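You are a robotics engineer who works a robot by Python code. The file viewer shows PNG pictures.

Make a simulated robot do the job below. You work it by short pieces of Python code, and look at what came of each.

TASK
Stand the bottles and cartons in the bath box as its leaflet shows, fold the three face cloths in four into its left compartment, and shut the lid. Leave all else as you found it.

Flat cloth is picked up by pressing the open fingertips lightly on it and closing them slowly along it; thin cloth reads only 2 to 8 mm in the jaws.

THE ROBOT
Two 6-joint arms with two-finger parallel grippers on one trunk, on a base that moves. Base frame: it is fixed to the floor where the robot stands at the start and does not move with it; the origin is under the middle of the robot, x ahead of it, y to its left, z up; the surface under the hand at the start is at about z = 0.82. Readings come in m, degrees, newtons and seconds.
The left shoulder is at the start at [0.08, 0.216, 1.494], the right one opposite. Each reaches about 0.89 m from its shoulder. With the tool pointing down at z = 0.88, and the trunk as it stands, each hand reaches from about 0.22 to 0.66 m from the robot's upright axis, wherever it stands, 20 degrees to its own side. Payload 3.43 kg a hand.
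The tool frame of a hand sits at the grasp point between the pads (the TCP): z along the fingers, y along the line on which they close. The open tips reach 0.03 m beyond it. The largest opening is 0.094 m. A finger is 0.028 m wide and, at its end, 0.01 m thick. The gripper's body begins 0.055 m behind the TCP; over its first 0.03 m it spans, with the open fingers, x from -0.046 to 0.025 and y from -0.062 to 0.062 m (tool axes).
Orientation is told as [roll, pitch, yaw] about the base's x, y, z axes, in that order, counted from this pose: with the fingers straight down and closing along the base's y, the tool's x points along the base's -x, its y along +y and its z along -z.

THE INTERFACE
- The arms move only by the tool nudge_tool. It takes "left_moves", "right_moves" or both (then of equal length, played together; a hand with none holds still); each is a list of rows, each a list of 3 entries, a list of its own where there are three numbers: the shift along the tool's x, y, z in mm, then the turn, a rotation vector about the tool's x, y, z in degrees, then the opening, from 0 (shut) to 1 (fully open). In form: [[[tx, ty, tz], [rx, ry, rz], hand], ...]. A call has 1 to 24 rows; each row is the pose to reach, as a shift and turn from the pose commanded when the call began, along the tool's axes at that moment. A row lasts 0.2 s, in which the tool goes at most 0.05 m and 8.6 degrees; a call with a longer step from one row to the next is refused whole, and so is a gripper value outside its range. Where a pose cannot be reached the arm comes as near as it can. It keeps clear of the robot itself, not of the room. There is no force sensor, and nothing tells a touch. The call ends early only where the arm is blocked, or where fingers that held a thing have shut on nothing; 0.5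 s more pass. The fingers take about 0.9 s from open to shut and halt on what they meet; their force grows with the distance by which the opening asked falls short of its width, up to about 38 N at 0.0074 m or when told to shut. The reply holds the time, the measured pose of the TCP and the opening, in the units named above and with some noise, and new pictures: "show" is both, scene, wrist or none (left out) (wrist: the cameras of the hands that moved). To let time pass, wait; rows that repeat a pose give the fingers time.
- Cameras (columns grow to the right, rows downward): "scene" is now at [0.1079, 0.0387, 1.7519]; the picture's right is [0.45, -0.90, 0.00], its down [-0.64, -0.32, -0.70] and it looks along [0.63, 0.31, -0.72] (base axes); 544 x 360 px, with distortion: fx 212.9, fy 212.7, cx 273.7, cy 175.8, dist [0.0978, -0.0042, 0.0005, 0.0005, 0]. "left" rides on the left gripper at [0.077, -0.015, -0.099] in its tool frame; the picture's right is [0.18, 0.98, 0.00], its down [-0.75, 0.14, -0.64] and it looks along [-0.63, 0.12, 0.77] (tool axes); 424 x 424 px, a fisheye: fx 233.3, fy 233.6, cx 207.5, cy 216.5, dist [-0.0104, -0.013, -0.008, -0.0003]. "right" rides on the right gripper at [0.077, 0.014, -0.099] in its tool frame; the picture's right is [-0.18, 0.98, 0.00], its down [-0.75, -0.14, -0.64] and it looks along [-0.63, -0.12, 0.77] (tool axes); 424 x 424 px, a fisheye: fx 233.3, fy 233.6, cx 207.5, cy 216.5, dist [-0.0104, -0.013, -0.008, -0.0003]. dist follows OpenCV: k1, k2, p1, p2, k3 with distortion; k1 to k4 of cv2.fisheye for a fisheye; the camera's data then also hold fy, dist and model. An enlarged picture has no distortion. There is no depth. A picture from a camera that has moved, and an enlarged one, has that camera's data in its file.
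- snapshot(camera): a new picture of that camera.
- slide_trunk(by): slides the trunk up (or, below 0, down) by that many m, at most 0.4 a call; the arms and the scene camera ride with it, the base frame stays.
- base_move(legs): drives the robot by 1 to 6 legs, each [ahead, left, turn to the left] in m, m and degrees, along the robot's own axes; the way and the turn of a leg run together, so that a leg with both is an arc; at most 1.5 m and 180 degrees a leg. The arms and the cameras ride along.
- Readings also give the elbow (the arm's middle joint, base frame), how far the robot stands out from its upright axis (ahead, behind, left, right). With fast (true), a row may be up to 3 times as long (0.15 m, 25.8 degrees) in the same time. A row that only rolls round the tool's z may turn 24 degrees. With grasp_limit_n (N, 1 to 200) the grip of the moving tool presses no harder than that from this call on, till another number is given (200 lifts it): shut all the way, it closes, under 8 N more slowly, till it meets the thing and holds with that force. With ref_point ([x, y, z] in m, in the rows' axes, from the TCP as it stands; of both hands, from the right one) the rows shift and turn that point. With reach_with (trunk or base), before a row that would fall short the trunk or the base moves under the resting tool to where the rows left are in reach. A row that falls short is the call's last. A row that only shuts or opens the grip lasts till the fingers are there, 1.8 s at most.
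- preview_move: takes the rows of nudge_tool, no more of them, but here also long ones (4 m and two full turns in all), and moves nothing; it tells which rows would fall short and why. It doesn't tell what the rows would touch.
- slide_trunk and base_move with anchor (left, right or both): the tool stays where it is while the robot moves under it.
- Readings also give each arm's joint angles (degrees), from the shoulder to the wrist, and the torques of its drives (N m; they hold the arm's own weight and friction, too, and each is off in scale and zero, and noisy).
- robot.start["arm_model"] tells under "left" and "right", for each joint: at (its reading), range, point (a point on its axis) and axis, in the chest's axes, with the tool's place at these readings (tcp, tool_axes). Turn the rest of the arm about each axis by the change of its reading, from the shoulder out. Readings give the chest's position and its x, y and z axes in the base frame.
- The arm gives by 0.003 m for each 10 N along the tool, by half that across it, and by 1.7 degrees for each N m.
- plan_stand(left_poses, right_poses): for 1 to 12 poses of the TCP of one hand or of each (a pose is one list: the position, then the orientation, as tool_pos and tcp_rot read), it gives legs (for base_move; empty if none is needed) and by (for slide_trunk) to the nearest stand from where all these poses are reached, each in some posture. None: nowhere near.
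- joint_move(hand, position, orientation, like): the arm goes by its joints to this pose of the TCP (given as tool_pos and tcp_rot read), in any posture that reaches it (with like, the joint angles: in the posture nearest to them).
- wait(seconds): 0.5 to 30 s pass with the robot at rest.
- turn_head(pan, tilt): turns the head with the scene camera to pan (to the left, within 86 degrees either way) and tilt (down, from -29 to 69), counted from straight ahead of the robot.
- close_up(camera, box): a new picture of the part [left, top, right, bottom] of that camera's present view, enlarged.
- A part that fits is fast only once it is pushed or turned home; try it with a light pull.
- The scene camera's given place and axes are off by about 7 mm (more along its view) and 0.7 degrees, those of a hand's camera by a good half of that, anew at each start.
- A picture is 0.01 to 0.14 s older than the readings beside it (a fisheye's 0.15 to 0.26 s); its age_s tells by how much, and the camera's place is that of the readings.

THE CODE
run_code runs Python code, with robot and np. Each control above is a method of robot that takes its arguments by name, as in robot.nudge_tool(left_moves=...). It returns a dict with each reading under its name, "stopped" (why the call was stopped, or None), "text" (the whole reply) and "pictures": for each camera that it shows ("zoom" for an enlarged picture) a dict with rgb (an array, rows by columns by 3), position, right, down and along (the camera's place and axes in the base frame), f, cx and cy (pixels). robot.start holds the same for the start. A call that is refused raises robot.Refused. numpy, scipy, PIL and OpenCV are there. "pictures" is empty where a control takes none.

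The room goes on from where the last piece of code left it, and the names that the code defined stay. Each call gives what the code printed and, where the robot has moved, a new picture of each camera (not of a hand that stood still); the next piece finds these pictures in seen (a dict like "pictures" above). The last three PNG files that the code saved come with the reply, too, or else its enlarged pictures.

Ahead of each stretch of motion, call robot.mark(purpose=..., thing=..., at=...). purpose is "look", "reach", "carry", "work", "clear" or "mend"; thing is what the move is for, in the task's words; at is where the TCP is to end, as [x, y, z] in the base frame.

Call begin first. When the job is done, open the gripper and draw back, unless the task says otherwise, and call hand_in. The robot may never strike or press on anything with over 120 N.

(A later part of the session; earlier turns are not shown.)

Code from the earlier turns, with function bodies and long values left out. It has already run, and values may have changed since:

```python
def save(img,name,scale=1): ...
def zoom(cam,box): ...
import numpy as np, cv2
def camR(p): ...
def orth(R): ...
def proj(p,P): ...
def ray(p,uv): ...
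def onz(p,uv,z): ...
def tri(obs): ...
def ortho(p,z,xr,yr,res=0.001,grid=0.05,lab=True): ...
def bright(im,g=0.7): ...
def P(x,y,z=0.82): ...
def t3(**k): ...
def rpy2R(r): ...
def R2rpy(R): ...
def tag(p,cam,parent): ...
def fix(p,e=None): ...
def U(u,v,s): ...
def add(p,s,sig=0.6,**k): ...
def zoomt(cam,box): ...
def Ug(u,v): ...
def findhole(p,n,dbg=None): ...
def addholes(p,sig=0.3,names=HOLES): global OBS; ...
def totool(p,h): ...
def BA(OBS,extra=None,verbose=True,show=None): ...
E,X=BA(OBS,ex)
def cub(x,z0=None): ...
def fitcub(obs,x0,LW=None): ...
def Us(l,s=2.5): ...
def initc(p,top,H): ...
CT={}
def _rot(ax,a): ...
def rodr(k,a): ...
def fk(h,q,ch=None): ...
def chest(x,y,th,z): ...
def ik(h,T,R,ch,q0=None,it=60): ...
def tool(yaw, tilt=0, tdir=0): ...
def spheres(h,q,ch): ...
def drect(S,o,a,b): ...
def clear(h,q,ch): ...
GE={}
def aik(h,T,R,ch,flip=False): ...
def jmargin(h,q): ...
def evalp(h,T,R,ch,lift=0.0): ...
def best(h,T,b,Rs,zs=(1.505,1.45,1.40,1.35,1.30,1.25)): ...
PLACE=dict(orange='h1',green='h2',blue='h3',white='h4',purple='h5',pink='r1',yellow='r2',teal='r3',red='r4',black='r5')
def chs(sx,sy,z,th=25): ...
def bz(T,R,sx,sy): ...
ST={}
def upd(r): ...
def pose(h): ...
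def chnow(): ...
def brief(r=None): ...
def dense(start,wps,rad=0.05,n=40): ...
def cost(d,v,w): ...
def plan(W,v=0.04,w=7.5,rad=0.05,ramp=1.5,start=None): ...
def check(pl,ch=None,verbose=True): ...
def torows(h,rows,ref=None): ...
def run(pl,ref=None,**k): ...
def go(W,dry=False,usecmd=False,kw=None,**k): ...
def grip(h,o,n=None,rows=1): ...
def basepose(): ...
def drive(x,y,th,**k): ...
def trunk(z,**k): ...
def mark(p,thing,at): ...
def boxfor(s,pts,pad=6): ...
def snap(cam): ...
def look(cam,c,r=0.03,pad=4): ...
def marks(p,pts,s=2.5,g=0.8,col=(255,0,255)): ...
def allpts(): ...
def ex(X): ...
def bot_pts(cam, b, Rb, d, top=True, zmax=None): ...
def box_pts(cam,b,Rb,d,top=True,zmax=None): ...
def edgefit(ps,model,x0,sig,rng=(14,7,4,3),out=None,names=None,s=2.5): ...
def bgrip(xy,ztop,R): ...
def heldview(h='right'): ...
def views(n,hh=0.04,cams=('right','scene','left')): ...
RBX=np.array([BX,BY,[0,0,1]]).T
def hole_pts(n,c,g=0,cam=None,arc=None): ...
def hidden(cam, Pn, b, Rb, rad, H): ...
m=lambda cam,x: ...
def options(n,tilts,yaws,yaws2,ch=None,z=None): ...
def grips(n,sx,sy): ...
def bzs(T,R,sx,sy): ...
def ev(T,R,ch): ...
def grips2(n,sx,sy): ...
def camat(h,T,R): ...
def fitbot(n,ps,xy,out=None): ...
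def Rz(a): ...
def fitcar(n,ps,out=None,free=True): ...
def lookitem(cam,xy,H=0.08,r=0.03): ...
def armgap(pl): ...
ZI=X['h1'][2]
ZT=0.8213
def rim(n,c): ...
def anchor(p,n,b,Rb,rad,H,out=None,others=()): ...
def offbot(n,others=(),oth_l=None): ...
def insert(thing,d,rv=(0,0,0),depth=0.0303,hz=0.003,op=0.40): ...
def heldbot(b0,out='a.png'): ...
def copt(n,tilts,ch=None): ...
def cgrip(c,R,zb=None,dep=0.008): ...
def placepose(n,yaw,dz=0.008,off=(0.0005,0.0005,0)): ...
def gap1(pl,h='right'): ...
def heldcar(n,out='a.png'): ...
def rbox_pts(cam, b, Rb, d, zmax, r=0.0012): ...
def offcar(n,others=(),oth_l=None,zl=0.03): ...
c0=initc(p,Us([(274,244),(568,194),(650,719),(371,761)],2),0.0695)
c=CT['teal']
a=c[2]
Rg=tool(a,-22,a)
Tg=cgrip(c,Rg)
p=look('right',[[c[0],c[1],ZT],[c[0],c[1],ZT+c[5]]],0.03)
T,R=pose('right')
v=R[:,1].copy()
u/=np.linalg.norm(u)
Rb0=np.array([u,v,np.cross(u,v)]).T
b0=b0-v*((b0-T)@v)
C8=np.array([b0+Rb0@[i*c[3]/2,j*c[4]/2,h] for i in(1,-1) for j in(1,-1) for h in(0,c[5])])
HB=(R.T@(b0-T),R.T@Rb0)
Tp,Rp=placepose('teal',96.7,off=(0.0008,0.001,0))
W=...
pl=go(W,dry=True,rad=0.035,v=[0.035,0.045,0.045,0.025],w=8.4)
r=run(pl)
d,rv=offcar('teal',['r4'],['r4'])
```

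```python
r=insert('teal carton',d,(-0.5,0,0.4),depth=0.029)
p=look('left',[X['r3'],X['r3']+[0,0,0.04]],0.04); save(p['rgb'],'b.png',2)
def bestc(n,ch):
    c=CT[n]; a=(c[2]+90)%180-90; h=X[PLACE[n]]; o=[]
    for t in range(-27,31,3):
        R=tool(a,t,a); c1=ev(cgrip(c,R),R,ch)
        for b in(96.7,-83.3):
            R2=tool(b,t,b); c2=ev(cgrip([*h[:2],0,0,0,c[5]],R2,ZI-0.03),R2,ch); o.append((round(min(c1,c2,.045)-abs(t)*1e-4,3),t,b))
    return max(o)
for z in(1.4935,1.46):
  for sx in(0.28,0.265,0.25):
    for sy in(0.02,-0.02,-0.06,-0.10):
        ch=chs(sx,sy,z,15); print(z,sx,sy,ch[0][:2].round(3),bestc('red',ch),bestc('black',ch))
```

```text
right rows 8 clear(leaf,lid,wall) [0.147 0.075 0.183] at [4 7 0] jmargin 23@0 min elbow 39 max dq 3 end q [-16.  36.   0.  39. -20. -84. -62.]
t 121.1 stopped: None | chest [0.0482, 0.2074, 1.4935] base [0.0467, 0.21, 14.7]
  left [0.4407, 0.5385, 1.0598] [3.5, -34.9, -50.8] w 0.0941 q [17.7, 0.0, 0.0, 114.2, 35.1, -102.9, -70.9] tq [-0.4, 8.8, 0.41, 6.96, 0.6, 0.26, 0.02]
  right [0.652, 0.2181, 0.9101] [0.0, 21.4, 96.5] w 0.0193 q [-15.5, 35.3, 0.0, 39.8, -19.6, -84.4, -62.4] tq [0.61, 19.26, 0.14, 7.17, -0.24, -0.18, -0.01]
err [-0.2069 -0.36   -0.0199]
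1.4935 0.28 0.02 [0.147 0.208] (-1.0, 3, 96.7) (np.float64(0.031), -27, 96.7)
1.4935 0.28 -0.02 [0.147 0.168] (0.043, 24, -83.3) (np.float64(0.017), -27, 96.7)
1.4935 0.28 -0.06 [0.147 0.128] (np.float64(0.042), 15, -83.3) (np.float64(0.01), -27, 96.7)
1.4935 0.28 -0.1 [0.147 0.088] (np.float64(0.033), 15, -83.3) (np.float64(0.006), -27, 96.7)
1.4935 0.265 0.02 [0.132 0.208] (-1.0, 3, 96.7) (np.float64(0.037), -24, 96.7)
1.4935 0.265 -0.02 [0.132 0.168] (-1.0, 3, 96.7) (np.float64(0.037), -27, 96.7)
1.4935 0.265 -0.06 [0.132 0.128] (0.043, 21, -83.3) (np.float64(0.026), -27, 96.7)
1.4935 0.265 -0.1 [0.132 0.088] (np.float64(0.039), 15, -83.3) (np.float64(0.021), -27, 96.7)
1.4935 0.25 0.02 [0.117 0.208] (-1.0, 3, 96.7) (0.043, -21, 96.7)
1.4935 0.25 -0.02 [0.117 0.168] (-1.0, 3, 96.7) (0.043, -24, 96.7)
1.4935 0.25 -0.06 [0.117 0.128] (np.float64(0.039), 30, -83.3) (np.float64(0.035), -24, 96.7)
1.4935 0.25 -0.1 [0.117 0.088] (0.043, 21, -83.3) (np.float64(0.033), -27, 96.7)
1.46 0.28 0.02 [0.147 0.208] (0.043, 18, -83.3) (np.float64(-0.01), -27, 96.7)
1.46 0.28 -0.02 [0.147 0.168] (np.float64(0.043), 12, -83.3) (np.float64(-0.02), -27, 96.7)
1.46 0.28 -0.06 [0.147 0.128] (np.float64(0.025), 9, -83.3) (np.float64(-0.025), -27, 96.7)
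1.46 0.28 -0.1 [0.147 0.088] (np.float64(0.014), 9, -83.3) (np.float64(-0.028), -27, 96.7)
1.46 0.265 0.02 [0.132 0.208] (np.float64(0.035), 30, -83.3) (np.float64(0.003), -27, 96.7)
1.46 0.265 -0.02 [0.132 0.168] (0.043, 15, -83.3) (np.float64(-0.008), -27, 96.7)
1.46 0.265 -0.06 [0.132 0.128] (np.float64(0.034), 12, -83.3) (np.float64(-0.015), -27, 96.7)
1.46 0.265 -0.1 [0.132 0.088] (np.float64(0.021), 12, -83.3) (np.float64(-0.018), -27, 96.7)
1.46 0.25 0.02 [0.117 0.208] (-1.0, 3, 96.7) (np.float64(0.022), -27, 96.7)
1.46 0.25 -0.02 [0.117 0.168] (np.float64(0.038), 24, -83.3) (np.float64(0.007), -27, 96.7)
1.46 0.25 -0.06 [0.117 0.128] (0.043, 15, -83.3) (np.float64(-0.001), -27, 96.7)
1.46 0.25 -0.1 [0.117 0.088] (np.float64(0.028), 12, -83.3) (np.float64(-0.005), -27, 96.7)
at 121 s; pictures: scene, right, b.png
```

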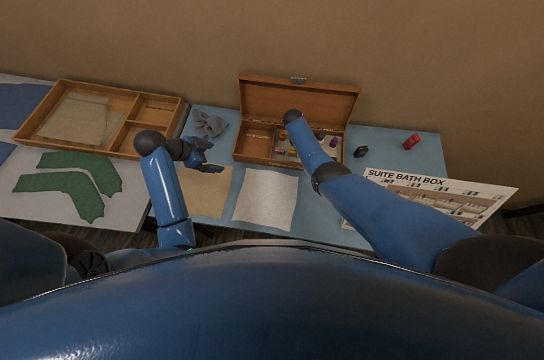

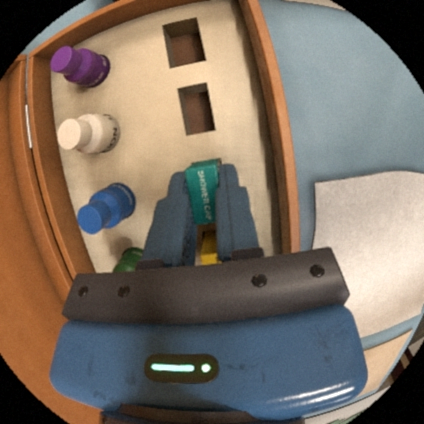

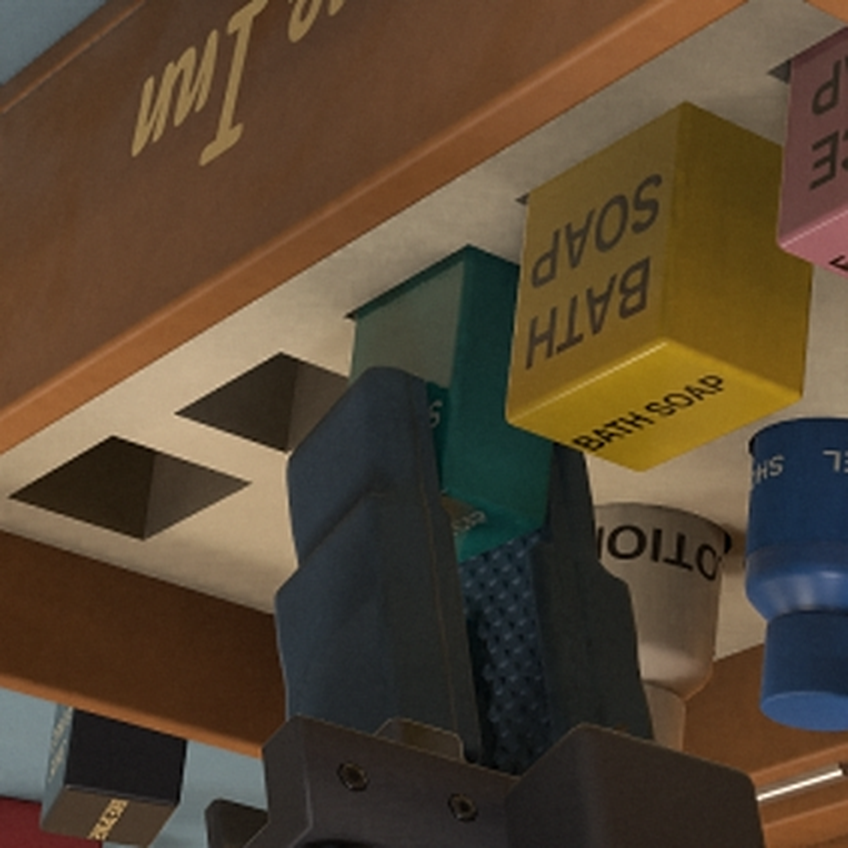

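```python
for sx,sy in((0.20,0.08),(0.19,0.10),(0.19,0.14),(0.21,0.12),(0.21,0.16)):
    ch=chs(sx,sy,1.4935,15); print(sx,sy,ch[0][:2].round(3)); copt('red',(18,21),ch); copt('black',(0,6,12,18),ch)
chD=chest(0.134,0.115,15,1.4935); print(chD[1]@GE['right']['S']+chD[0]); copt('red',(15,18,21),chD)
```

```text
0.2 0.08 [0.067 0.268]
tilt 18 pick 26: -- | place 97: el 69 jm 25 q7 -97 cl [0.033 0.076] | place -83: el 68 jm 24 q7 101 cl [0.12  0.076]
tilt 21 pick 26: -- | place 97: el 68 jm 25 q7 -98 cl [0.025 0.076] | place -83: el 66 jm 24 q7 102 cl [0.125 0.076]
tilt 0 pick -65: el 24 jm 22 q7 53 cl [0.052 0.06 ] | place 97: el 68 jm 28 q7 -95 cl [0.037 0.075] | place -83: el 68 jm 28 q7 85 cl [0.037 0.075]
tilt 6 pick -65: el 36 jm 34 q7 57 cl [0.031 0.059] | place 97: el 67 jm 28 q7 -98 cl [0.022 0.075] | place -83: el 68 jm 28 q7 88 cl [0.052 0.075]
tilt 12 pick -65: el 42 jm 40 q7 61 cl [0.022 0.057] | place 97: el 65 jm 27 q7 -102 cl [0.008 0.075] | place -83: el 68 jm 29 q7 91 cl [0.067 0.075]
tilt 18 pick -65: el 45 jm 43 q7 65 cl [0.018 0.055] | place 97: el 62 jm 27 q7 -105 cl [-0.005  0.075] | place -83: el 66 jm 29 q7 95 cl [0.081 0.075]
0.19 0.1 [0.057 0.288]
tilt 18 pick 26: -- | place 97: el 66 jm 25 q7 -99 cl [0.039 0.076] | place -83: el 67 jm 25 q7 98 cl [0.13  0.076]
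tilt 21 pick 26: -- | place 97: el 65 jm 25 q7 -101 cl [0.031 0.076] | place -83: el 65 jm 25 q7 100 cl [0.135 0.076]
tilt 0 pick -65: -- | place 97: el 65 jm 29 q7 -98 cl [0.043 0.075] | place -83: el 65 jm 29 q7 82 cl [0.043 0.075]
tilt 6 pick -65: el 23 jm 21 q7 56 cl [0.053 0.059] | place 97: el 64 jm 29 q7 -101 cl [0.028 0.075] | place -83: el 66 jm 30 q7 86 cl [0.058 0.075]
tilt 12 pick -65: el 34 jm 32 q7 60 cl [0.035 0.057] | place 97: el 61 jm 28 q7 -104 cl [0.014 0.075] | place -83: el 65 jm 30 q7 89 cl [0.073 0.075]
tilt 18 pick -65: el 39 jm 37 q7 64 cl [0.028 0.055] | place 97: el 58 jm 28 q7 -107 cl [0.002 0.075] | place -83: el 64 jm 30 q7 92 cl [0.088 0.075]
0.19 0.14 [0.057 0.328]
tilt 18 pick 26: -- | place 97: el 65 jm 24 q7 -104 cl [0.049 0.076] | place -83: el 69 jm 26 q7 94 cl [0.142 0.076]
tilt 21 pick 26: -- | place 97: el 64 jm 24 q7 -105 cl [0.041 0.076] | place -83: el 68 jm 26 q7 95 cl [0.149 0.076]
tilt 0 pick -65: -- | place 97: el 65 jm 29 q7 -103 cl [0.053 0.075] | place -83: el 65 jm 29 q7 77 cl [0.053 0.075]
tilt 6 pick -65: -- | place 97: el 63 jm 29 q7 -106 cl [0.038 0.075] | place -83: el 66 jm 30 q7 81 cl [0.069 0.075]
tilt 12 pick -65: el 27 jm 25 q7 56 cl [0.049 0.057] | place 97: el 59 jm 28 q7 -109 cl [0.024 0.075] | place -83: el 66 jm 31 q7 84 cl [0.084 0.075]
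tilt 18 pick -65: el 35 jm 33 q7 60 cl [0.04  0.055] | place 97: el 55 jm 27 q7 -112 cl [0.011 0.075] | place -83: el 65 jm 32 q7 88 cl [0.099 0.075]
0.21 0.12 [0.077 0.308]
tilt 18 pick 26: -- | place 97: el 72 jm 23 q7 -101 cl [0.043 0.076] | place -83: el 73 jm 24 q7 96 cl [0.134 0.076]
tilt 21 pick 26: -- | place 97: el 70 jm 23 q7 -103 cl [0.035 0.076] | place -83: el 72 jm 24 q7 98 cl [0.139 0.076]
tilt 0 pick -65: el 25 jm 23 q7 49 cl [0.052 0.06 ] | place 97: el 71 jm 27 q7 -100 cl [0.047 0.075] | place -83: el 71 jm 27 q7 80 cl [0.047 0.075]
tilt 6 pick -65: el 37 jm 35 q7 53 cl [0.032 0.059] | place 97: el 69 jm 27 q7 -103 cl [0.032 0.075] | place -83: el 71 jm 28 q7 83 cl [0.063 0.075]
tilt 12 pick -65: el 43 jm 41 q7 56 cl [0.026 0.057] | place 97: el 67 jm 26 q7 -106 cl [0.017 0.075] | place -83: el 71 jm 29 q7 86 cl [0.078 0.075]
tilt 18 pick -65: el 48 jm 46 q7 60 cl [0.024 0.055] | place 97: el 63 jm 25 q7 -110 cl [0.003 0.075] | place -83: el 70 jm 29 q7 90 cl [0.092 0.075]
0.21 0.16 [0.077 0.348]
tilt 18 pick 26: -- | place 97: el 70 jm 22 q7 -106 cl [0.053 0.076] | place -83: el 75 jm 25 q7 91 cl [0.147 0.076]
tilt 21 pick 26: -- | place 97: el 68 jm 21 q7 -107 cl [0.045 0.076] | place -83: el 74 jm 25 q7 93 cl [0.154 0.076]
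tilt 0 pick -65: -- | place 97: el 70 jm 28 q7 -105 cl [0.057 0.075] | place -83: el 70 jm 28 q7 75 cl [0.057 0.075]
tilt 6 pick -65: el 28 jm 26 q7 49 cl [0.051 0.059] | place 97: el 67 jm 27 q7 -108 cl [0.042 0.075] | place -83: el 71 jm 29 q7 78 cl [0.073 0.075]
tilt 12 pick -65: el 38 jm 36 q7 52 cl [0.039 0.057] | place 97: el 64 jm 26 q7 -111 cl [0.028 0.075] | place -83: el 71 jm 30 q7 81 cl [0.089 0.075]
tilt 18 pick -65: el 44 jm 42 q7 56 cl [0.037 0.055] | place 97: el 60 jm 25 q7 -114 cl [0.014 0.075] | place -83: el 71 jm 31 q7 85 cl [0.104 0.075]
[ 0.2667 -0.0727  1.4937]
tilt 15 pick 26: el 26 jm 24 q7 -52 cl [0.065 0.241] | place 97: el 79 jm 28 q7 -74 cl [-0.006  0.076] | place -83: el 67 jm 20 q7 119 cl [0.045 0.076]
tilt 18 pick 26: el 31 jm 29 q7 -53 cl [0.05  0.241] | place 97: el 79 jm 29 q7 -76 cl [-0.01   0.076] | place -83: el 65 jm 19 q7 120 cl [0.05  0.076]
tilt 21 pick 26: el 35 jm 33 q7 -55 cl [0.038 0.241] | place 97: el 79 jm 29 q7 -78 cl [-0.014  0.076] | place -83: el 62 jm 19 q7 122 cl [0.055 0.076]
at 121 s; pictures: none, as the robot has not moved
```

```python
T,R=pose('right'); mark('clear','teal carton',T); r=grip('right',0.33)
T,R=pose('right'); c=CT['red']; a=c[2]; Rg=tool(a,16,a); Tg=cgrip(c,Rg); print(Tg)
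ch=chnow(); sh=chD[0]-ch[0]; sh[2]=0; Tw=Tg+[-0.01,0.02,0.10]-sh; Rw=tool(a,8,a); print(Tw)
W={'right':[(T+[0,0.012,0.075],tool(93,-18,93),0.36),([0.70,0.08,1.02],tool(62,-6,62),0.48),(Tw,Rw,0.5)]}
pl=go(W,dry=True,rad=0.04,v=[0.03,0.045,0.045],w=8.4)
q=aik('right',Tw,Rw,ch)
for f in np.linspace(0,1,5): print(np.round(clear('right',q,(ch[0]+f*sh,ch[1])),3),np.round(clear('left',ST['left_joint angles'],(ch[0]+f*sh,ch[1])),3))
```

```text
grip [0.0314] None
[ 0.8421 -0.2419  0.9135]
[ 0.7462 -0.1296  1.0135]
right rows 13 clear(leaf,lid,wall) [0.053 0.076 0.138] at [8 0 7] jmargin 11@6 min elbow 43 max dq 8 end q [ 32.  36.   0.  59.   5. -90. -43.]
[0.065 0.173 0.143] [0.479 0.292 0.36 ]
[0.062 0.181 0.124] [0.453 0.273 0.341]
[0.06  0.194 0.105] [0.427 0.255 0.323]
[0.058 0.21  0.087] [0.402 0.238 0.304]
[0.056 0.228 0.068] [0.378 0.22  0.285]
at 122 s; pictures: scene, right
```

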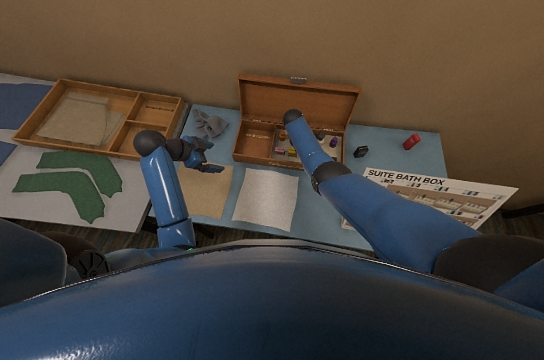

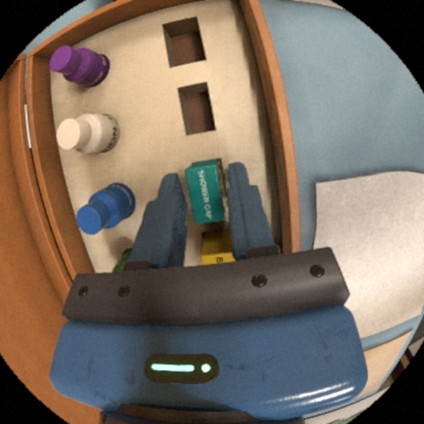

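```python
mark('reach','red carton',Tg)
r=run(pl)
r=drive(0.133,0.116,15); brief(r); ch=chnow(); print('shoulder',ch[1]@GE['right']['S']+ch[0]); copt('red',(15,16,17,18))
r=go({'right':[(Tg+[0,0,0.04],tool(a,14,a),0.5)]},v=0.03); brief(r)
pz=lookitem('right',CT['red'],0.08); c=fitcar('red',pz,out='a.png'); print(c)
```

```text
t 126.7 stopped: None | chest [0.1352, 0.113, 1.4935] base [0.1301, 0.116, 14.7]
  left [0.528, 0.4438, 1.0598] [3.5, -34.7, -51.0] w 0.0941 q [17.7, 0.0, 0.0, 114.2, 35.1, -102.9, -70.9] tq [-0.37, 9.26, 0.29, 7.09, 0.46, 0.22, 0.03]
  right [0.8316, -0.2247, 1.011] [0.4, -8.0, 25.9] w 0.0459 q [31.8, 36.2, 0.0, 59.2, 5.6, -89.7, -42.6] tq [-0.48, 21.35, 0.48, 7.55, 0.28, 0.18, -0.01]
shoulder [ 0.2675 -0.0751  1.493 ]
tilt 15 pick 26: el 28 jm 26 q7 -51 cl [0.061 0.241] | place 97: el 79 jm 28 q7 -74 cl [-0.006  0.076] | place -83: el 67 jm 20 q7 119 cl [0.044 0.076]
tilt 16 pick 26: el 30 jm 28 q7 -52 cl [0.056 0.241] | place 97: el 79 jm 28 q7 -75 cl [-0.008  0.076] | place -83: el 66 jm 20 q7 120 cl [0.046 0.076]
tilt 17 pick 26: el 31 jm 29 q7 -52 cl [0.051 0.241] | place 97: el 79 jm 28 q7 -75 cl [-0.009  0.076] | place -83: el 65 jm 19 q7 120 cl [0.047 0.076]
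tilt 18 pick 26: el 33 jm 31 q7 -53 cl [0.047 0.241] | place 97: el 79 jm 29 q7 -76 cl [-0.01   0.076] | place -83: el 65 jm 19 q7 120 cl [0.049 0.076]
right rows 4 clear(leaf,lid,wall) [0.052 0.232 0.068] at [2 0 3] jmargin 27@0 min elbow 44 max dq 6 end q [ 35.  38.   0.  44.  10. -73. -48.]
t 128.0 stopped: None | chest [0.1328, 0.1161, 1.4935] base [0.132, 0.1164, 14.8]
  left [0.5259, 0.4465, 1.0598] [3.5, -34.9, -50.9] w 0.0941 q [17.7, 0.0, 0.0, 114.2, 35.1, -102.9, -70.9] tq [-0.48, 8.89, 0.27, 6.77, 0.57, 0.26, 0.0]
  right [0.8405, -0.2398, 0.9556] [-0.3, -14.0, 26.1] w 0.0459 q [34.5, 38.0, 0.0, 44.9, 10.2, -73.1, -47.9] tq [-0.97, 20.51, 0.26, 7.54, 0.38, 0.27, 0.06]
fit [ 0.96  0.08 -0.01 -0.43 -0.65 -2.93  1.08] sd [0.33 0.12 0.5  0.27 0.43 0.2  0.48] inliers 39/50
[ 0.848  -0.2394 25.7685  0.0353  0.0171  0.0821]
at 128 s; pictures: scene, right, left, a.png
```

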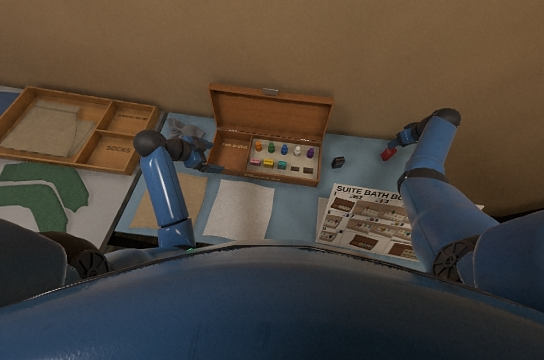

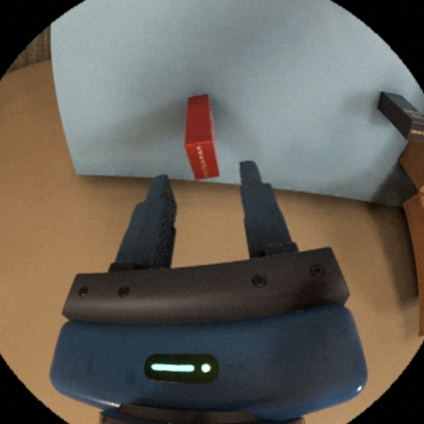

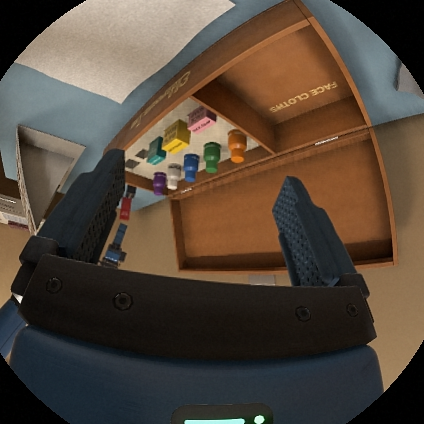

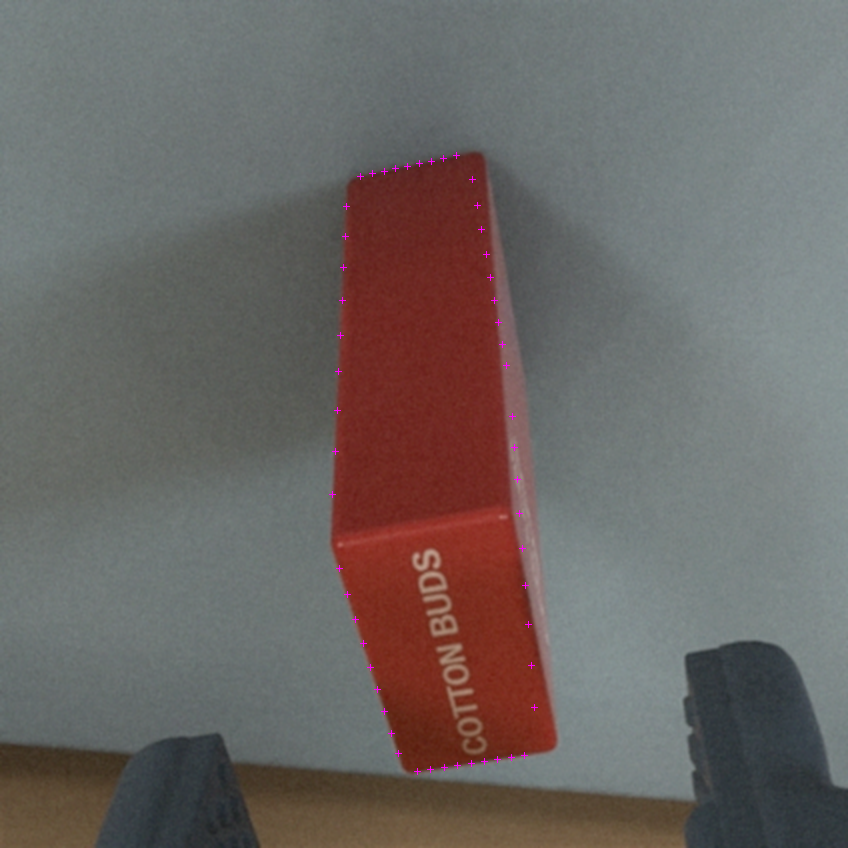

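```python
CT['red'][:]=[0.8474,-0.2381,26.0,0.0355,0.0198,0.082]; c=CT['red']; a=c[2]; Rg=tool(a,16,a); Tg=cgrip(c,Rg,dep=0.010)
r=go({'right':[(Tg,Rg,0.40)]},v=0.015); print('err',(pose('right')[0]-Tg)*1000,ST['right_tcp_rot'],R2rpy(Rg))
r=grip('right',0,6)
HB=heldcar('red','c.png')
T,R=pose('right'); ch=chnow(); chE=chest(0.077,0.345,15,1.4935); sh=chE[0]-ch[0]; sh[2]=0
Tw=np.array([0.775,-0.19,1.05]); Rw=tool(55,12,55)
W={'right':[(T+[-0.005,0,0.105],tool(a+8,12,a+8)),(Tw,Rw)]}
pl=go(W,dry=True,rad=0.04,v=[0.035,0.045],w=8.4); q=aik('right',Tw,Rw,ch)
for f in np.linspace(0,1,5): print(np.round(clear('right',q,(ch[0]+f*sh,ch[1])),3),np.round(clear('left',ST['left_joint angles'],(ch[0]+f*sh,ch[1])),3))
print(Tw+sh,Tw+sh+Rw@HB[0])
for TL,yaw,t,td in(([0.48,0.42,1.06],-42,32,-40),([0.47,0.45,1.07],-45,32,-40)):
    RL=tool(yaw,t,td); qq=aik('left',np.array(TL),RL,chE); cc=camat('left',np.array(TL),RL); print(qq.round(0),cc['position'],proj(fix(cc),[X['r4'],X['r5']]).round(0))
```

```text
right rows 5 clear(leaf,lid,wall) [0.052 0.24  0.069] at [0 4 0] jmargin 23@4 min elbow 25 max dq 6 end q [ 35.  44.   0.  25.  13. -59. -52.]
err [-0.1452  0.7166  0.3748] [-0.2, -16.1, 26.2] [ -0. -16.  26.]
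grip [0.0193] None
fit [-0.37 -0.97  0.21  0.1   0.03 -2.52  0.81] sd [0.14 0.08 0.1  0.31 0.2  0.15 0.24] inliers 24/33
in hand [ 0.02   -0.001   0.0889] [-0.2807 -0.     -0.9598] [-0.9598  0.      0.2807]
right rows 7 clear(leaf,lid,wall) [0.042 0.238 0.067] at [6 5 2] jmargin 11@6 min elbow 32 max dq 12 end q [  32.   27.    0.   81.   12. -104.  -69.]
[0.042 0.239 0.112] [0.378 0.221 0.286]
[0.044 0.198 0.119] [0.436 0.228 0.293]
[0.047 0.166 0.126] [0.494 0.24  0.301]
[0.05  0.122 0.133] [0.552 0.264 0.308]
[0.066 0.094 0.14 ] [0.611 0.298 0.315]
[0.7198 0.0385 1.05  ] [0.72   0.037  0.9589]
[-31.  -5.   0. 120.  13. -86. -24.] [0.3813 0.487  1.1025] [[151. 164.]
 [135. 173.]]
[-26.  -7.   0. 124.  15. -89. -31.] [0.3736 0.5204 1.1122] [[150. 169.]
 [136. 177.]]
at 132 s; pictures: scene, right, c.png
```

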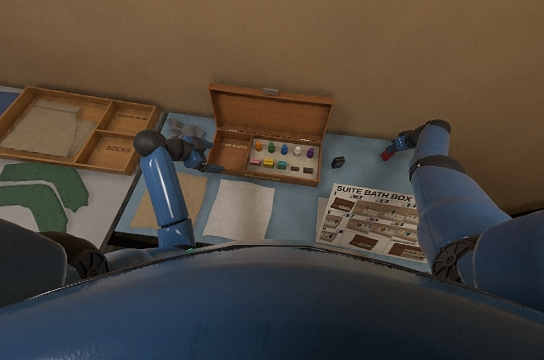

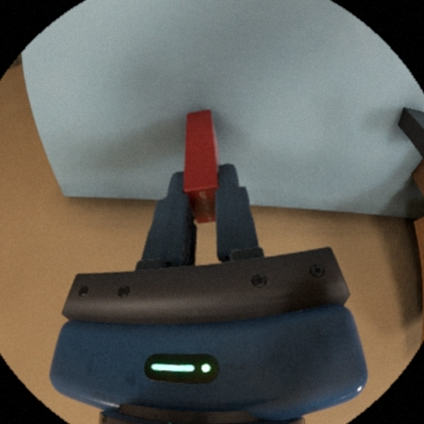

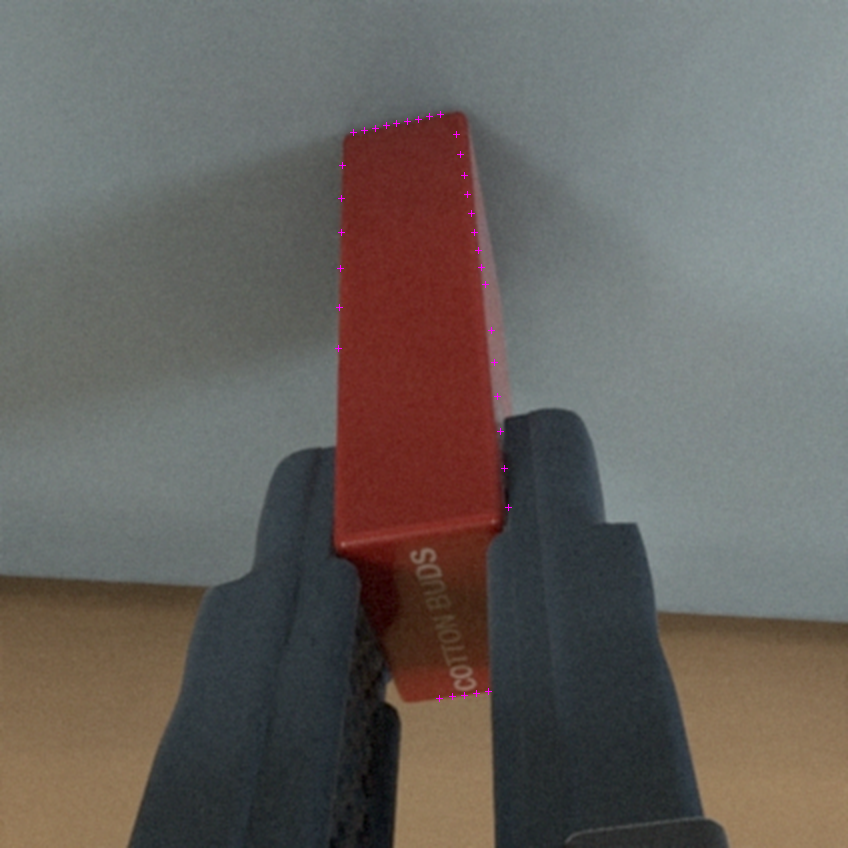

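```python
HB=(np.array([HB[0][0],0.0003,HB[0][2]]),HB[1]); Tp,Rp=placepose('red',96.7,off=(0.0008,0.001,0))
print(aik('left',*pose('left'),chE).round(0))
mark('carry','red carton',Tp)
r=run(pl)
r=drive(0.077,0.345,15,anchor='left'); brief(r); ch=chnow(); print('shoulder',ch[1]@GE['right']['S']+ch[0])
W={'right':[(Tp+[0.005,-0.005,0.075],tool(92,15,92)),(Tp,Rp)]}
pl=go(W,dry=True,rad=0.035,v=[0.04,0.025],w=8.4); print(gap1(pl))
print([ (np.round(a_+b@HB[0],3)).tolist() for a_,b,c_ in pl['right']])
```

```text
[-22.   1.   0. 113.  21. -85. -39.]
t 139.2 stopped: None | chest [0.0789, 0.3462, 1.4935] base [0.079, 0.3492, 14.2]
  left [0.5287, 0.4431, 1.0593] [3.4, -34.8, -51.4] w 0.0941 q [-22.4, 0.8, 0.0, 113.3, 20.4, -85.3, -38.7] tq [-0.43, 9.91, 0.22, 7.36, 0.37, 0.53, -0.01]
  right [0.7191, 0.0352, 1.0498] [-0.2, -11.7, 54.2] w 0.0196 q [32.2, 26.7, 0.0, 81.7, 11.4, -104.2, -68.8] tq [-0.35, 18.66, -0.02, 7.28, 0.34, 0.26, 0.01]
shoulder [0.2097 0.1571 1.4936]
right rows 9 clear(leaf,lid,wall) [0.066 0.087 0.144] at [0 8 0] jmargin 5@4 min elbow 78 max dq 6 end q [  23.   17.    0.   78.   16. -100. -103.]
(np.float64(0.235), 8)
[[0.714, 0.042, 0.957], [0.704, 0.064, 0.954], [0.693, 0.088, 0.95], [0.682, 0.113, 0.946], [0.672, 0.133, 0.939], [0.665, 0.146, 0.92], [0.662, 0.15, 0.896], [0.661, 0.152, 0.874], [0.66, 0.152, 0.866]]
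at 139 s; pictures: scene, right, left
```

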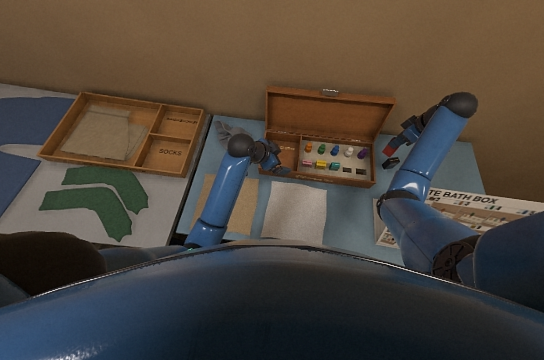

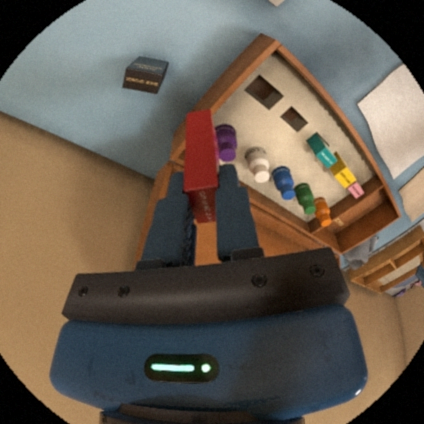

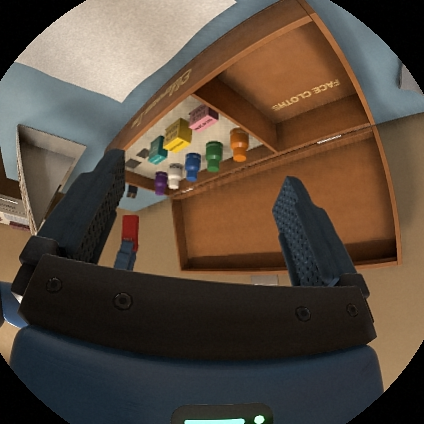

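```python
r=run(pl); brief(r)
d,rv=offcar('red',['r5'],['r5']); print(d,rv)
```

```text
t 141.3 stopped: None | chest [0.0783, 0.3467, 1.4935] base [0.0789, 0.3492, 14.2]
  left [0.5282, 0.4435, 1.0594] [3.4, -34.8, -51.4] w 0.0941 q [-22.4, 0.8, 0.0, 113.3, 20.5, -85.3, -38.7] tq [-0.4, 9.36, 0.57, 7.38, 0.37, 0.53, 0.01]
  right [0.6605, 0.1469, 0.9577] [0.2, -16.1, 96.5] w 0.0196 q [22.7, 17.4, 0.0, 78.6, 15.8, -100.0, -102.6] tq [0.32, 15.02, 0.06, 7.99, 0.41, 0.04, 0.04]
fit [-0.09  1.18 -1.23  0.24] sd [0.05 0.1  0.28 0.04] inliers 42/42
fit [-0.7  -1.24 -2.8  -0.06] sd [0.59 1.01 0.6  0.11] inliers 31/34
from the grip: bottom - slot (box axes) [-0.0983 -0.3189  9.6365]
fit [ 1.15  0.26 -0.93 -0.16  0.58 -0.05] sd [0.09 0.16 0.11 0.2  0.54 0.2 ] inliers 33/39
both: bottom - slot (box axes, mm) [ 1.0544 -0.0551  8.7097] yaw 96.5 axis [-0.001   0.0136  0.9999]
[0.0011 0.0001 0.0087] [-0.7782 -0.0612 -0.1968]
at 141 s; pictures: scene, right, a.png, b.png
```

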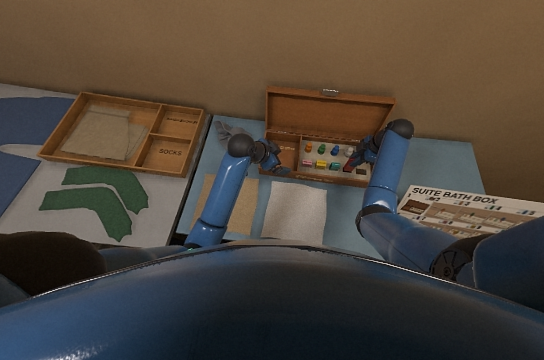

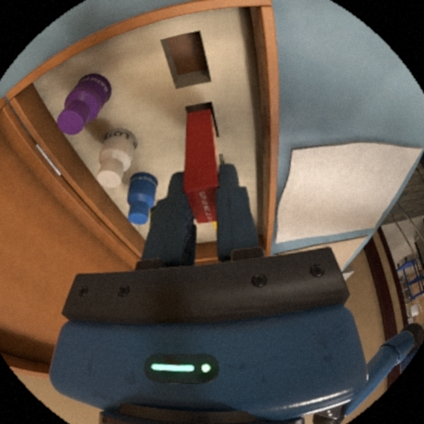

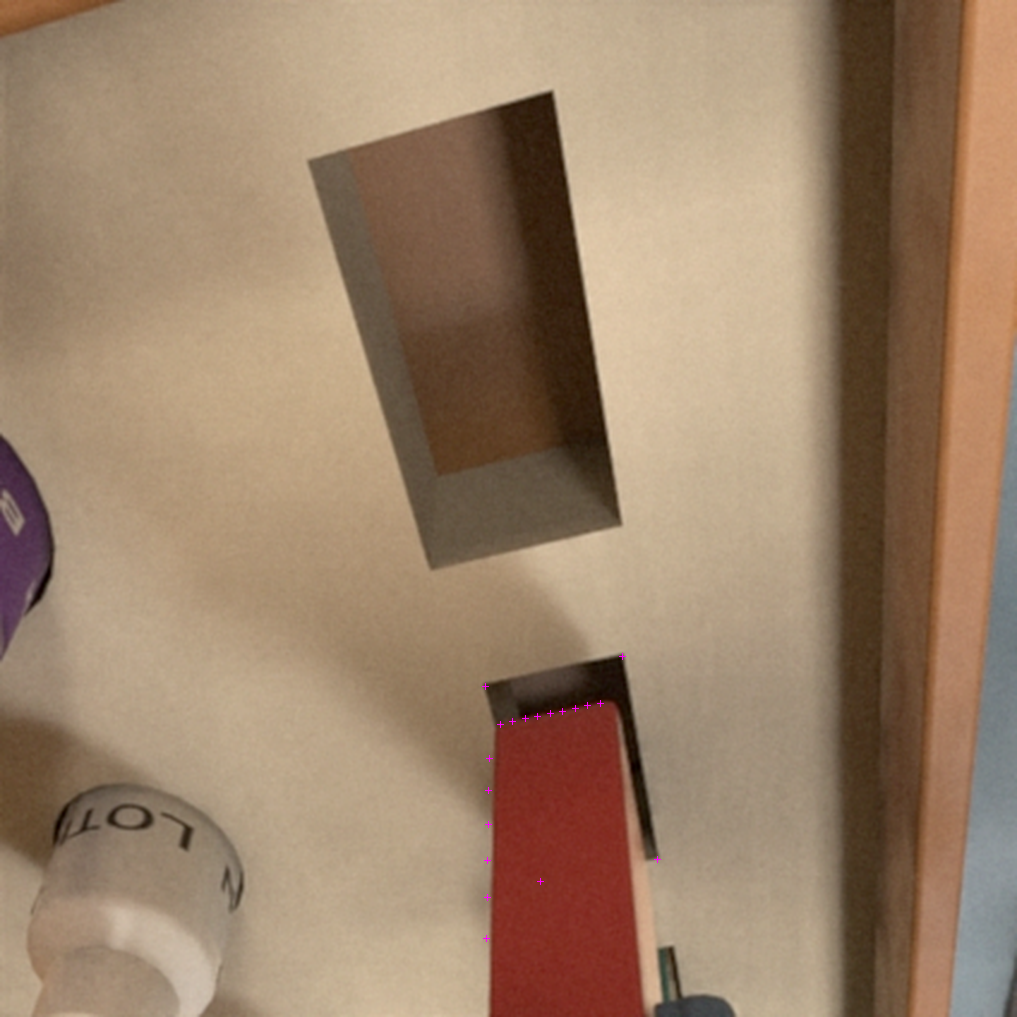

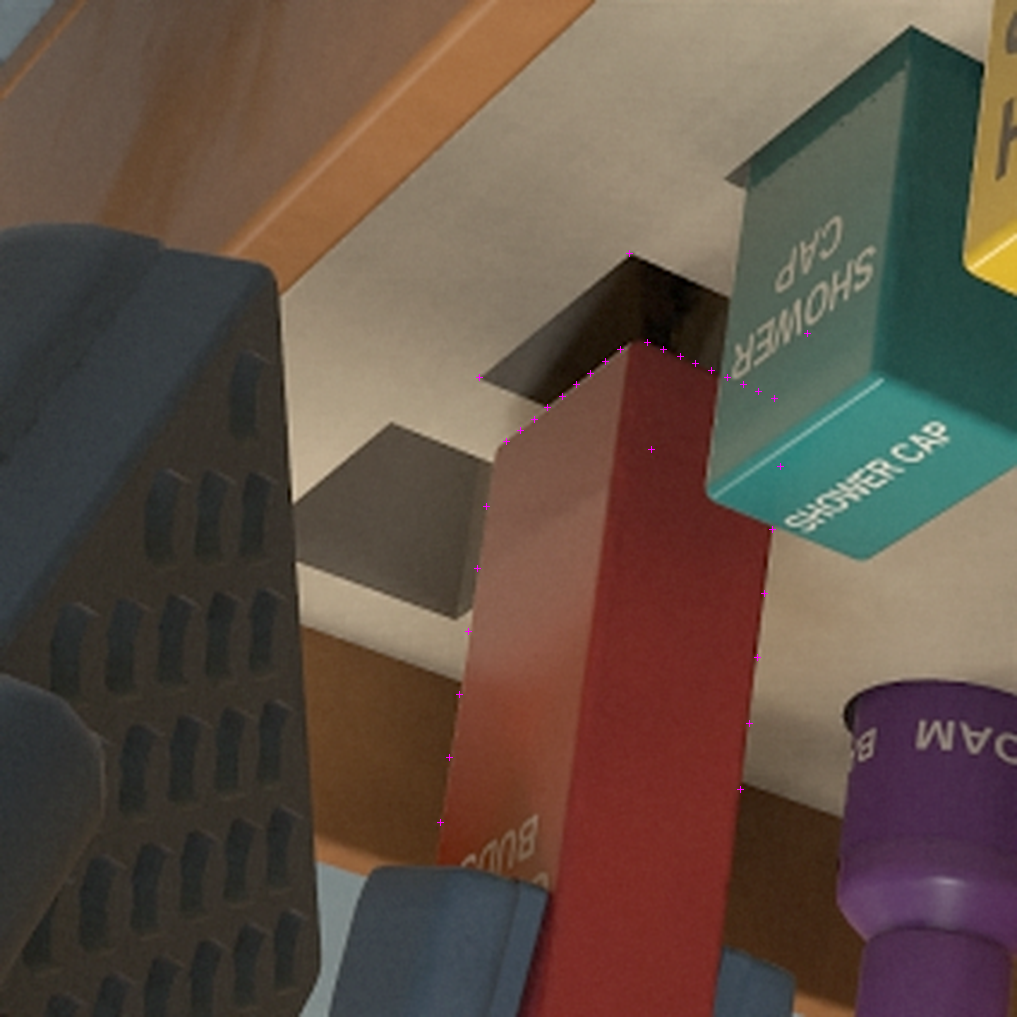

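```python
r=insert('red carton',RBX@np.array([0.00035,0.0004,0.009]),(-0.3,0,0),depth=0.029)
p=look('left',[X['r4'],X['r4']+[0,0,0.04]],0.04); save(p['rgb'],'b.png',2)
c=CT['black']; print(c); ch=chnow()
for t in(-4,-6,-8,-10):
    R=tool(c[2],t,c[2]); q=aik('right',cgrip(c,R),R,ch); R2=tool(96.7,t,96.7); q2=aik('right',cgrip([*X['r5'][:2],0,0,0,c[5]],R2,ZI-0.03),R2,ch)
    print(t,q.round(0),np.round(clear('right',q,ch),3),q2.round(0),np.round(clear('right',q2,ch),3))
```

```text
right rows 9 clear(leaf,lid,wall) [0.057 0.076 0.183] at [8 8 0] jmargin 15@0 min elbow 71 max dq 2 end q [  23.   18.    0.   71.   16.  -93. -105.]
t 143.4 stopped: None | chest [0.0783, 0.3466, 1.4935] base [0.0789, 0.3492, 14.2]
  left [0.5282, 0.4435, 1.0595] [3.4, -34.8, -51.4] w 0.0941 q [-22.4, 0.8, 0.0, 113.3, 20.5, -85.3, -38.7] tq [-0.62, 9.68, 0.0, 7.5, 0.33, 0.56, 0.03]
  right [0.6607, 0.1461, 0.9198] [-0.2, -16.7, 96.6] w 0.0196 q [23.1, 17.8, 0.0, 71.0, 16.2, -93.0, -105.0] tq [0.16, 14.67, 0.02, 7.26, 0.37, 0.17, 0.06]
err [0.5009 0.1145 0.1291]
[  0.745   -0.0317 114.9299   0.042    0.026    0.0637]
-4 [  33.   44.    0.   22.   -3.  -64. -132.] [0.06  0.058 0.122] [  21.   17.    0.   70.   -4.  -87. -103.] [0.067 0.075 0.184]
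-6 [  32.   41.    0.   28.   -5.  -66. -131.] [0.051 0.058 0.123] [  20.   17.    0.   71.   -6.  -86. -102.] [0.072 0.075 0.184]
-8 [  31.   39.    0.   32.   -6.  -66. -130.] [0.046 0.057 0.123] [  19.   17.    0.   71.   -8.  -86. -101.] [0.078 0.075 0.184]
-10 [  31.   37.    0.   35.   -8.  -66. -129.] [0.042 0.056 0.123] [  18.   16.    0.   71.  -10.  -86. -100.] [0.083 0.075 0.184]
at 143 s; pictures: scene, right, b.png
```

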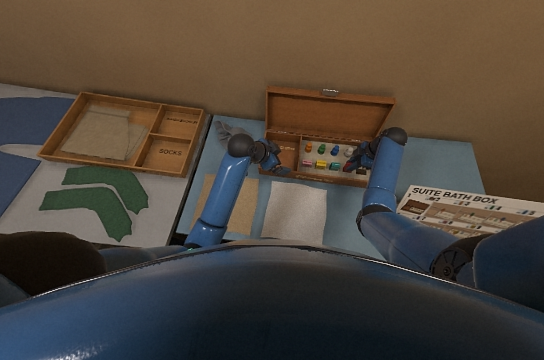

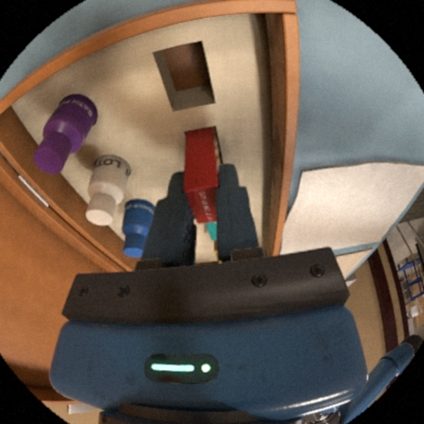

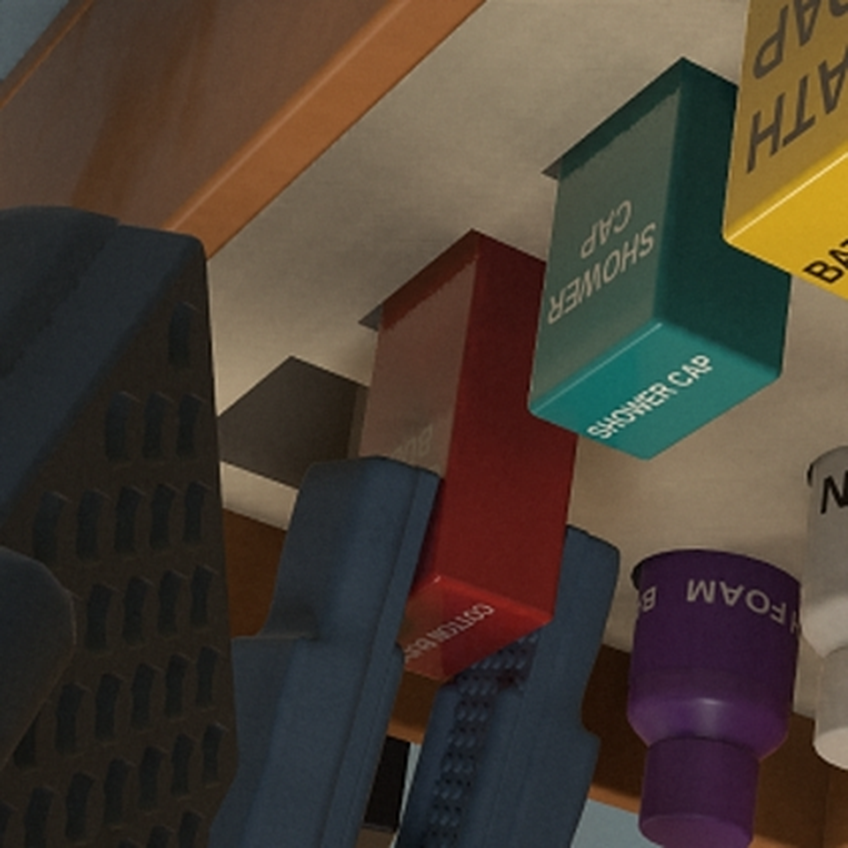

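```python
T,R=pose('right'); mark('clear','red carton',T); r=grip('right',0.33)
T,R=pose('right'); c=CT['black']; a=c[2]; Rg=tool(a,-6,a); Tg=cgrip(c,Rg); print(Tg)
W={'right':[(T+[0,-0.012,0.065],tool(97,13,97),0.36),(Tg+[-0.01,0.02,0.085],tool(a-3,-4,a-3),0.54),(Tg+[0,0,0.04],Rg,0.56)]}
mark('reach','black carton',Tg)
r=go(W,rad=0.035,v=[0.03,0.045,0.025],w=8.4); brief(r)
pz=lookitem('right',CT['black'],0.064); c=fitcar('black',pz,out='a.png'); print(c)
```

```text
grip [0.0314] None
[ 0.7441 -0.0298  0.8969]
right rows 9 clear(leaf,lid,wall) [0.047 0.059 0.123] at [8 5 8] jmargin 12@2 min elbow 46 max dq 8 end q [  32.   36.    0.   46.   -5.  -78. -132.]
t 146.5 stopped: None | chest [0.078, 0.3466, 1.4935] base [0.0789, 0.3492, 14.2]
  left [0.528, 0.4434, 1.0595] [3.4, -34.8, -51.4] w 0.0941 q [-22.4, 0.8, 0.0, 113.3, 20.5, -85.3, -38.7] tq [-0.1, 10.01, 0.1, 7.11, 0.34, 0.56, 0.01]
  right [0.7454, -0.0294, 0.9371] [0.3, 5.9, 115.2] w 0.0524 q [32.0, 36.6, 0.0, 44.9, -4.6, -77.8, -131.9] tq [-0.23, 20.62, 0.56, 6.6, -0.08, 0.26, 0.07]
fit [ 0.58  1.87 -0.03 -0.63 -1.24 -1.41  0.89] sd [0.06 0.2  0.5  0.15 0.25 0.12 0.46] inliers 45/54
[  0.7456  -0.0299 114.3023   0.0408   0.0246   0.0645]
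at 146 s; pictures: scene, right, a.png
```

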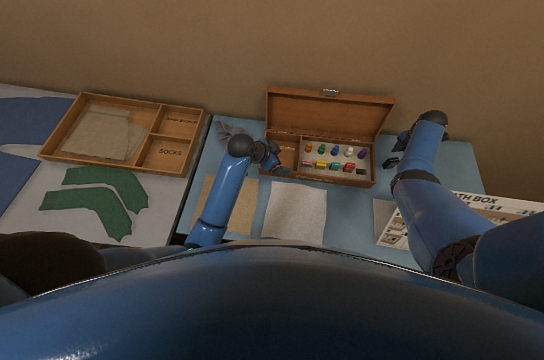

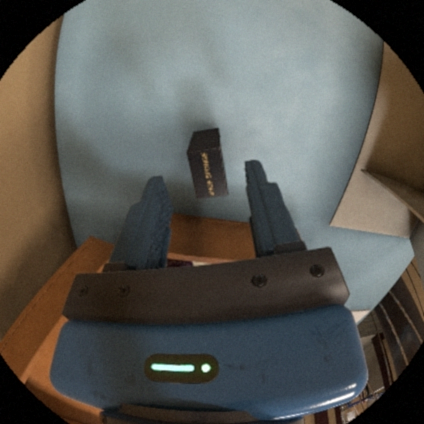

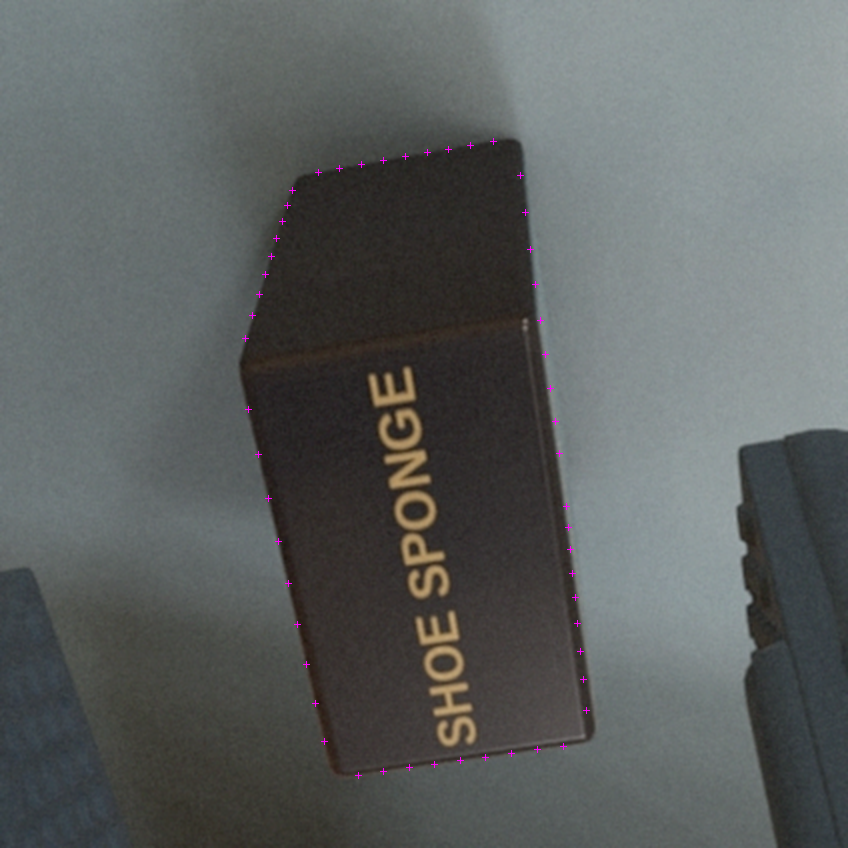

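```python
CT['black'][:]=[0.7451,-0.0301,114.5,0.0413,0.0256,0.0645]; c=CT['black']; a=c[2]; Rg=tool(a,-6,a); Tg=cgrip(c,Rg)
r=go({'right':[(Tg,Rg,0.46)]},v=0.015); print('err',(pose('right')[0]-Tg)*1000,ST['right_tcp_rot'],R2rpy(Rg))
r=grip('right',0,6)
HB=heldcar('black','c.png'); HB=(np.array([HB[0][0],0.0001,HB[0][2]]),HB[1])
T,R=pose('right'); Tp,Rp=placepose('black',96.7,off=(0.0005,0.001,0)); print(Tp,R2rpy(Rp))
TL=np.array([0.47,0.40,1.05]); RL=tool(-48,30,-42)
W={'right':[(T+[-0.005,0,0.108],tool(a-3,-5,a-3)),(Tp+[0,0,0.06],Rp),(Tp,Rp)],'left':[(TL,RL)]}
pl=go(W,dry=True,rad=0.03,v=[0.035,0.045,0.025],w=8.4); print(armgap(pl))
print([ (np.round(a_+b@HB[0],3)).tolist() for a_,b,c_ in pl['right']]); cc=camat('left',TL,RL); print(cc['position'],proj(fix(cc),[X['r5']]))
```

```text
right rows 5 clear(leaf,lid,wall) [0.047 0.057 0.121] at [1 4 0] jmargin 27@4 min elbow 29 max dq 5 end q [  32.   41.    0.   29.   -5.  -66. -130.]
err [-0.1331 -0.6023  0.3096] [-0.1, 5.9, 114.6] [  0.    6.  114.5]
grip [0.0252] None
fit [ 0.4  -0.65  0.19 -0.1  -0.67 -1.77 -0.19] sd [0.2  0.06 0.1  0.29 0.37 0.12 0.38] inliers 23/29
in hand [-0.0059 -0.0007  0.0762] [ 0.1045  0.     -0.9945] [-0.9945 -0.     -0.1045]
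[0.6668 0.0945 0.9427] [ 0.      5.9979 96.7   ]
right rows 10 clear(leaf,lid,wall) [0.047 0.058 0.123] at [1 0 0] jmargin 13@6 min elbow 35 max dq 12 end q [  20.   16.    0.   78.   -6.  -94. -102.]
left rows 10 clear(leaf,lid,wall) [0.338 0.221 0.286] at [9 0 0] jmargin 28@9 min elbow 114 max dq 2 end q [-34.  -5.   0. 119.  11. -86. -26.]
(np.float64(0.168), 9)
[[0.744, -0.03, 0.833], [0.743, -0.029, 0.863], [0.741, -0.029, 0.896], [0.733, -0.018, 0.926], [0.712, 0.018, 0.928], [0.69, 0.054, 0.927], [0.67, 0.087, 0.918], [0.667, 0.092, 0.896], [0.667, 0.092, 0.874], [0.667, 0.092, 0.866]]
[0.3781 0.4738 1.0962] [[154.8683 187.0678]]
at 150 s; pictures: scene, right, c.png
```

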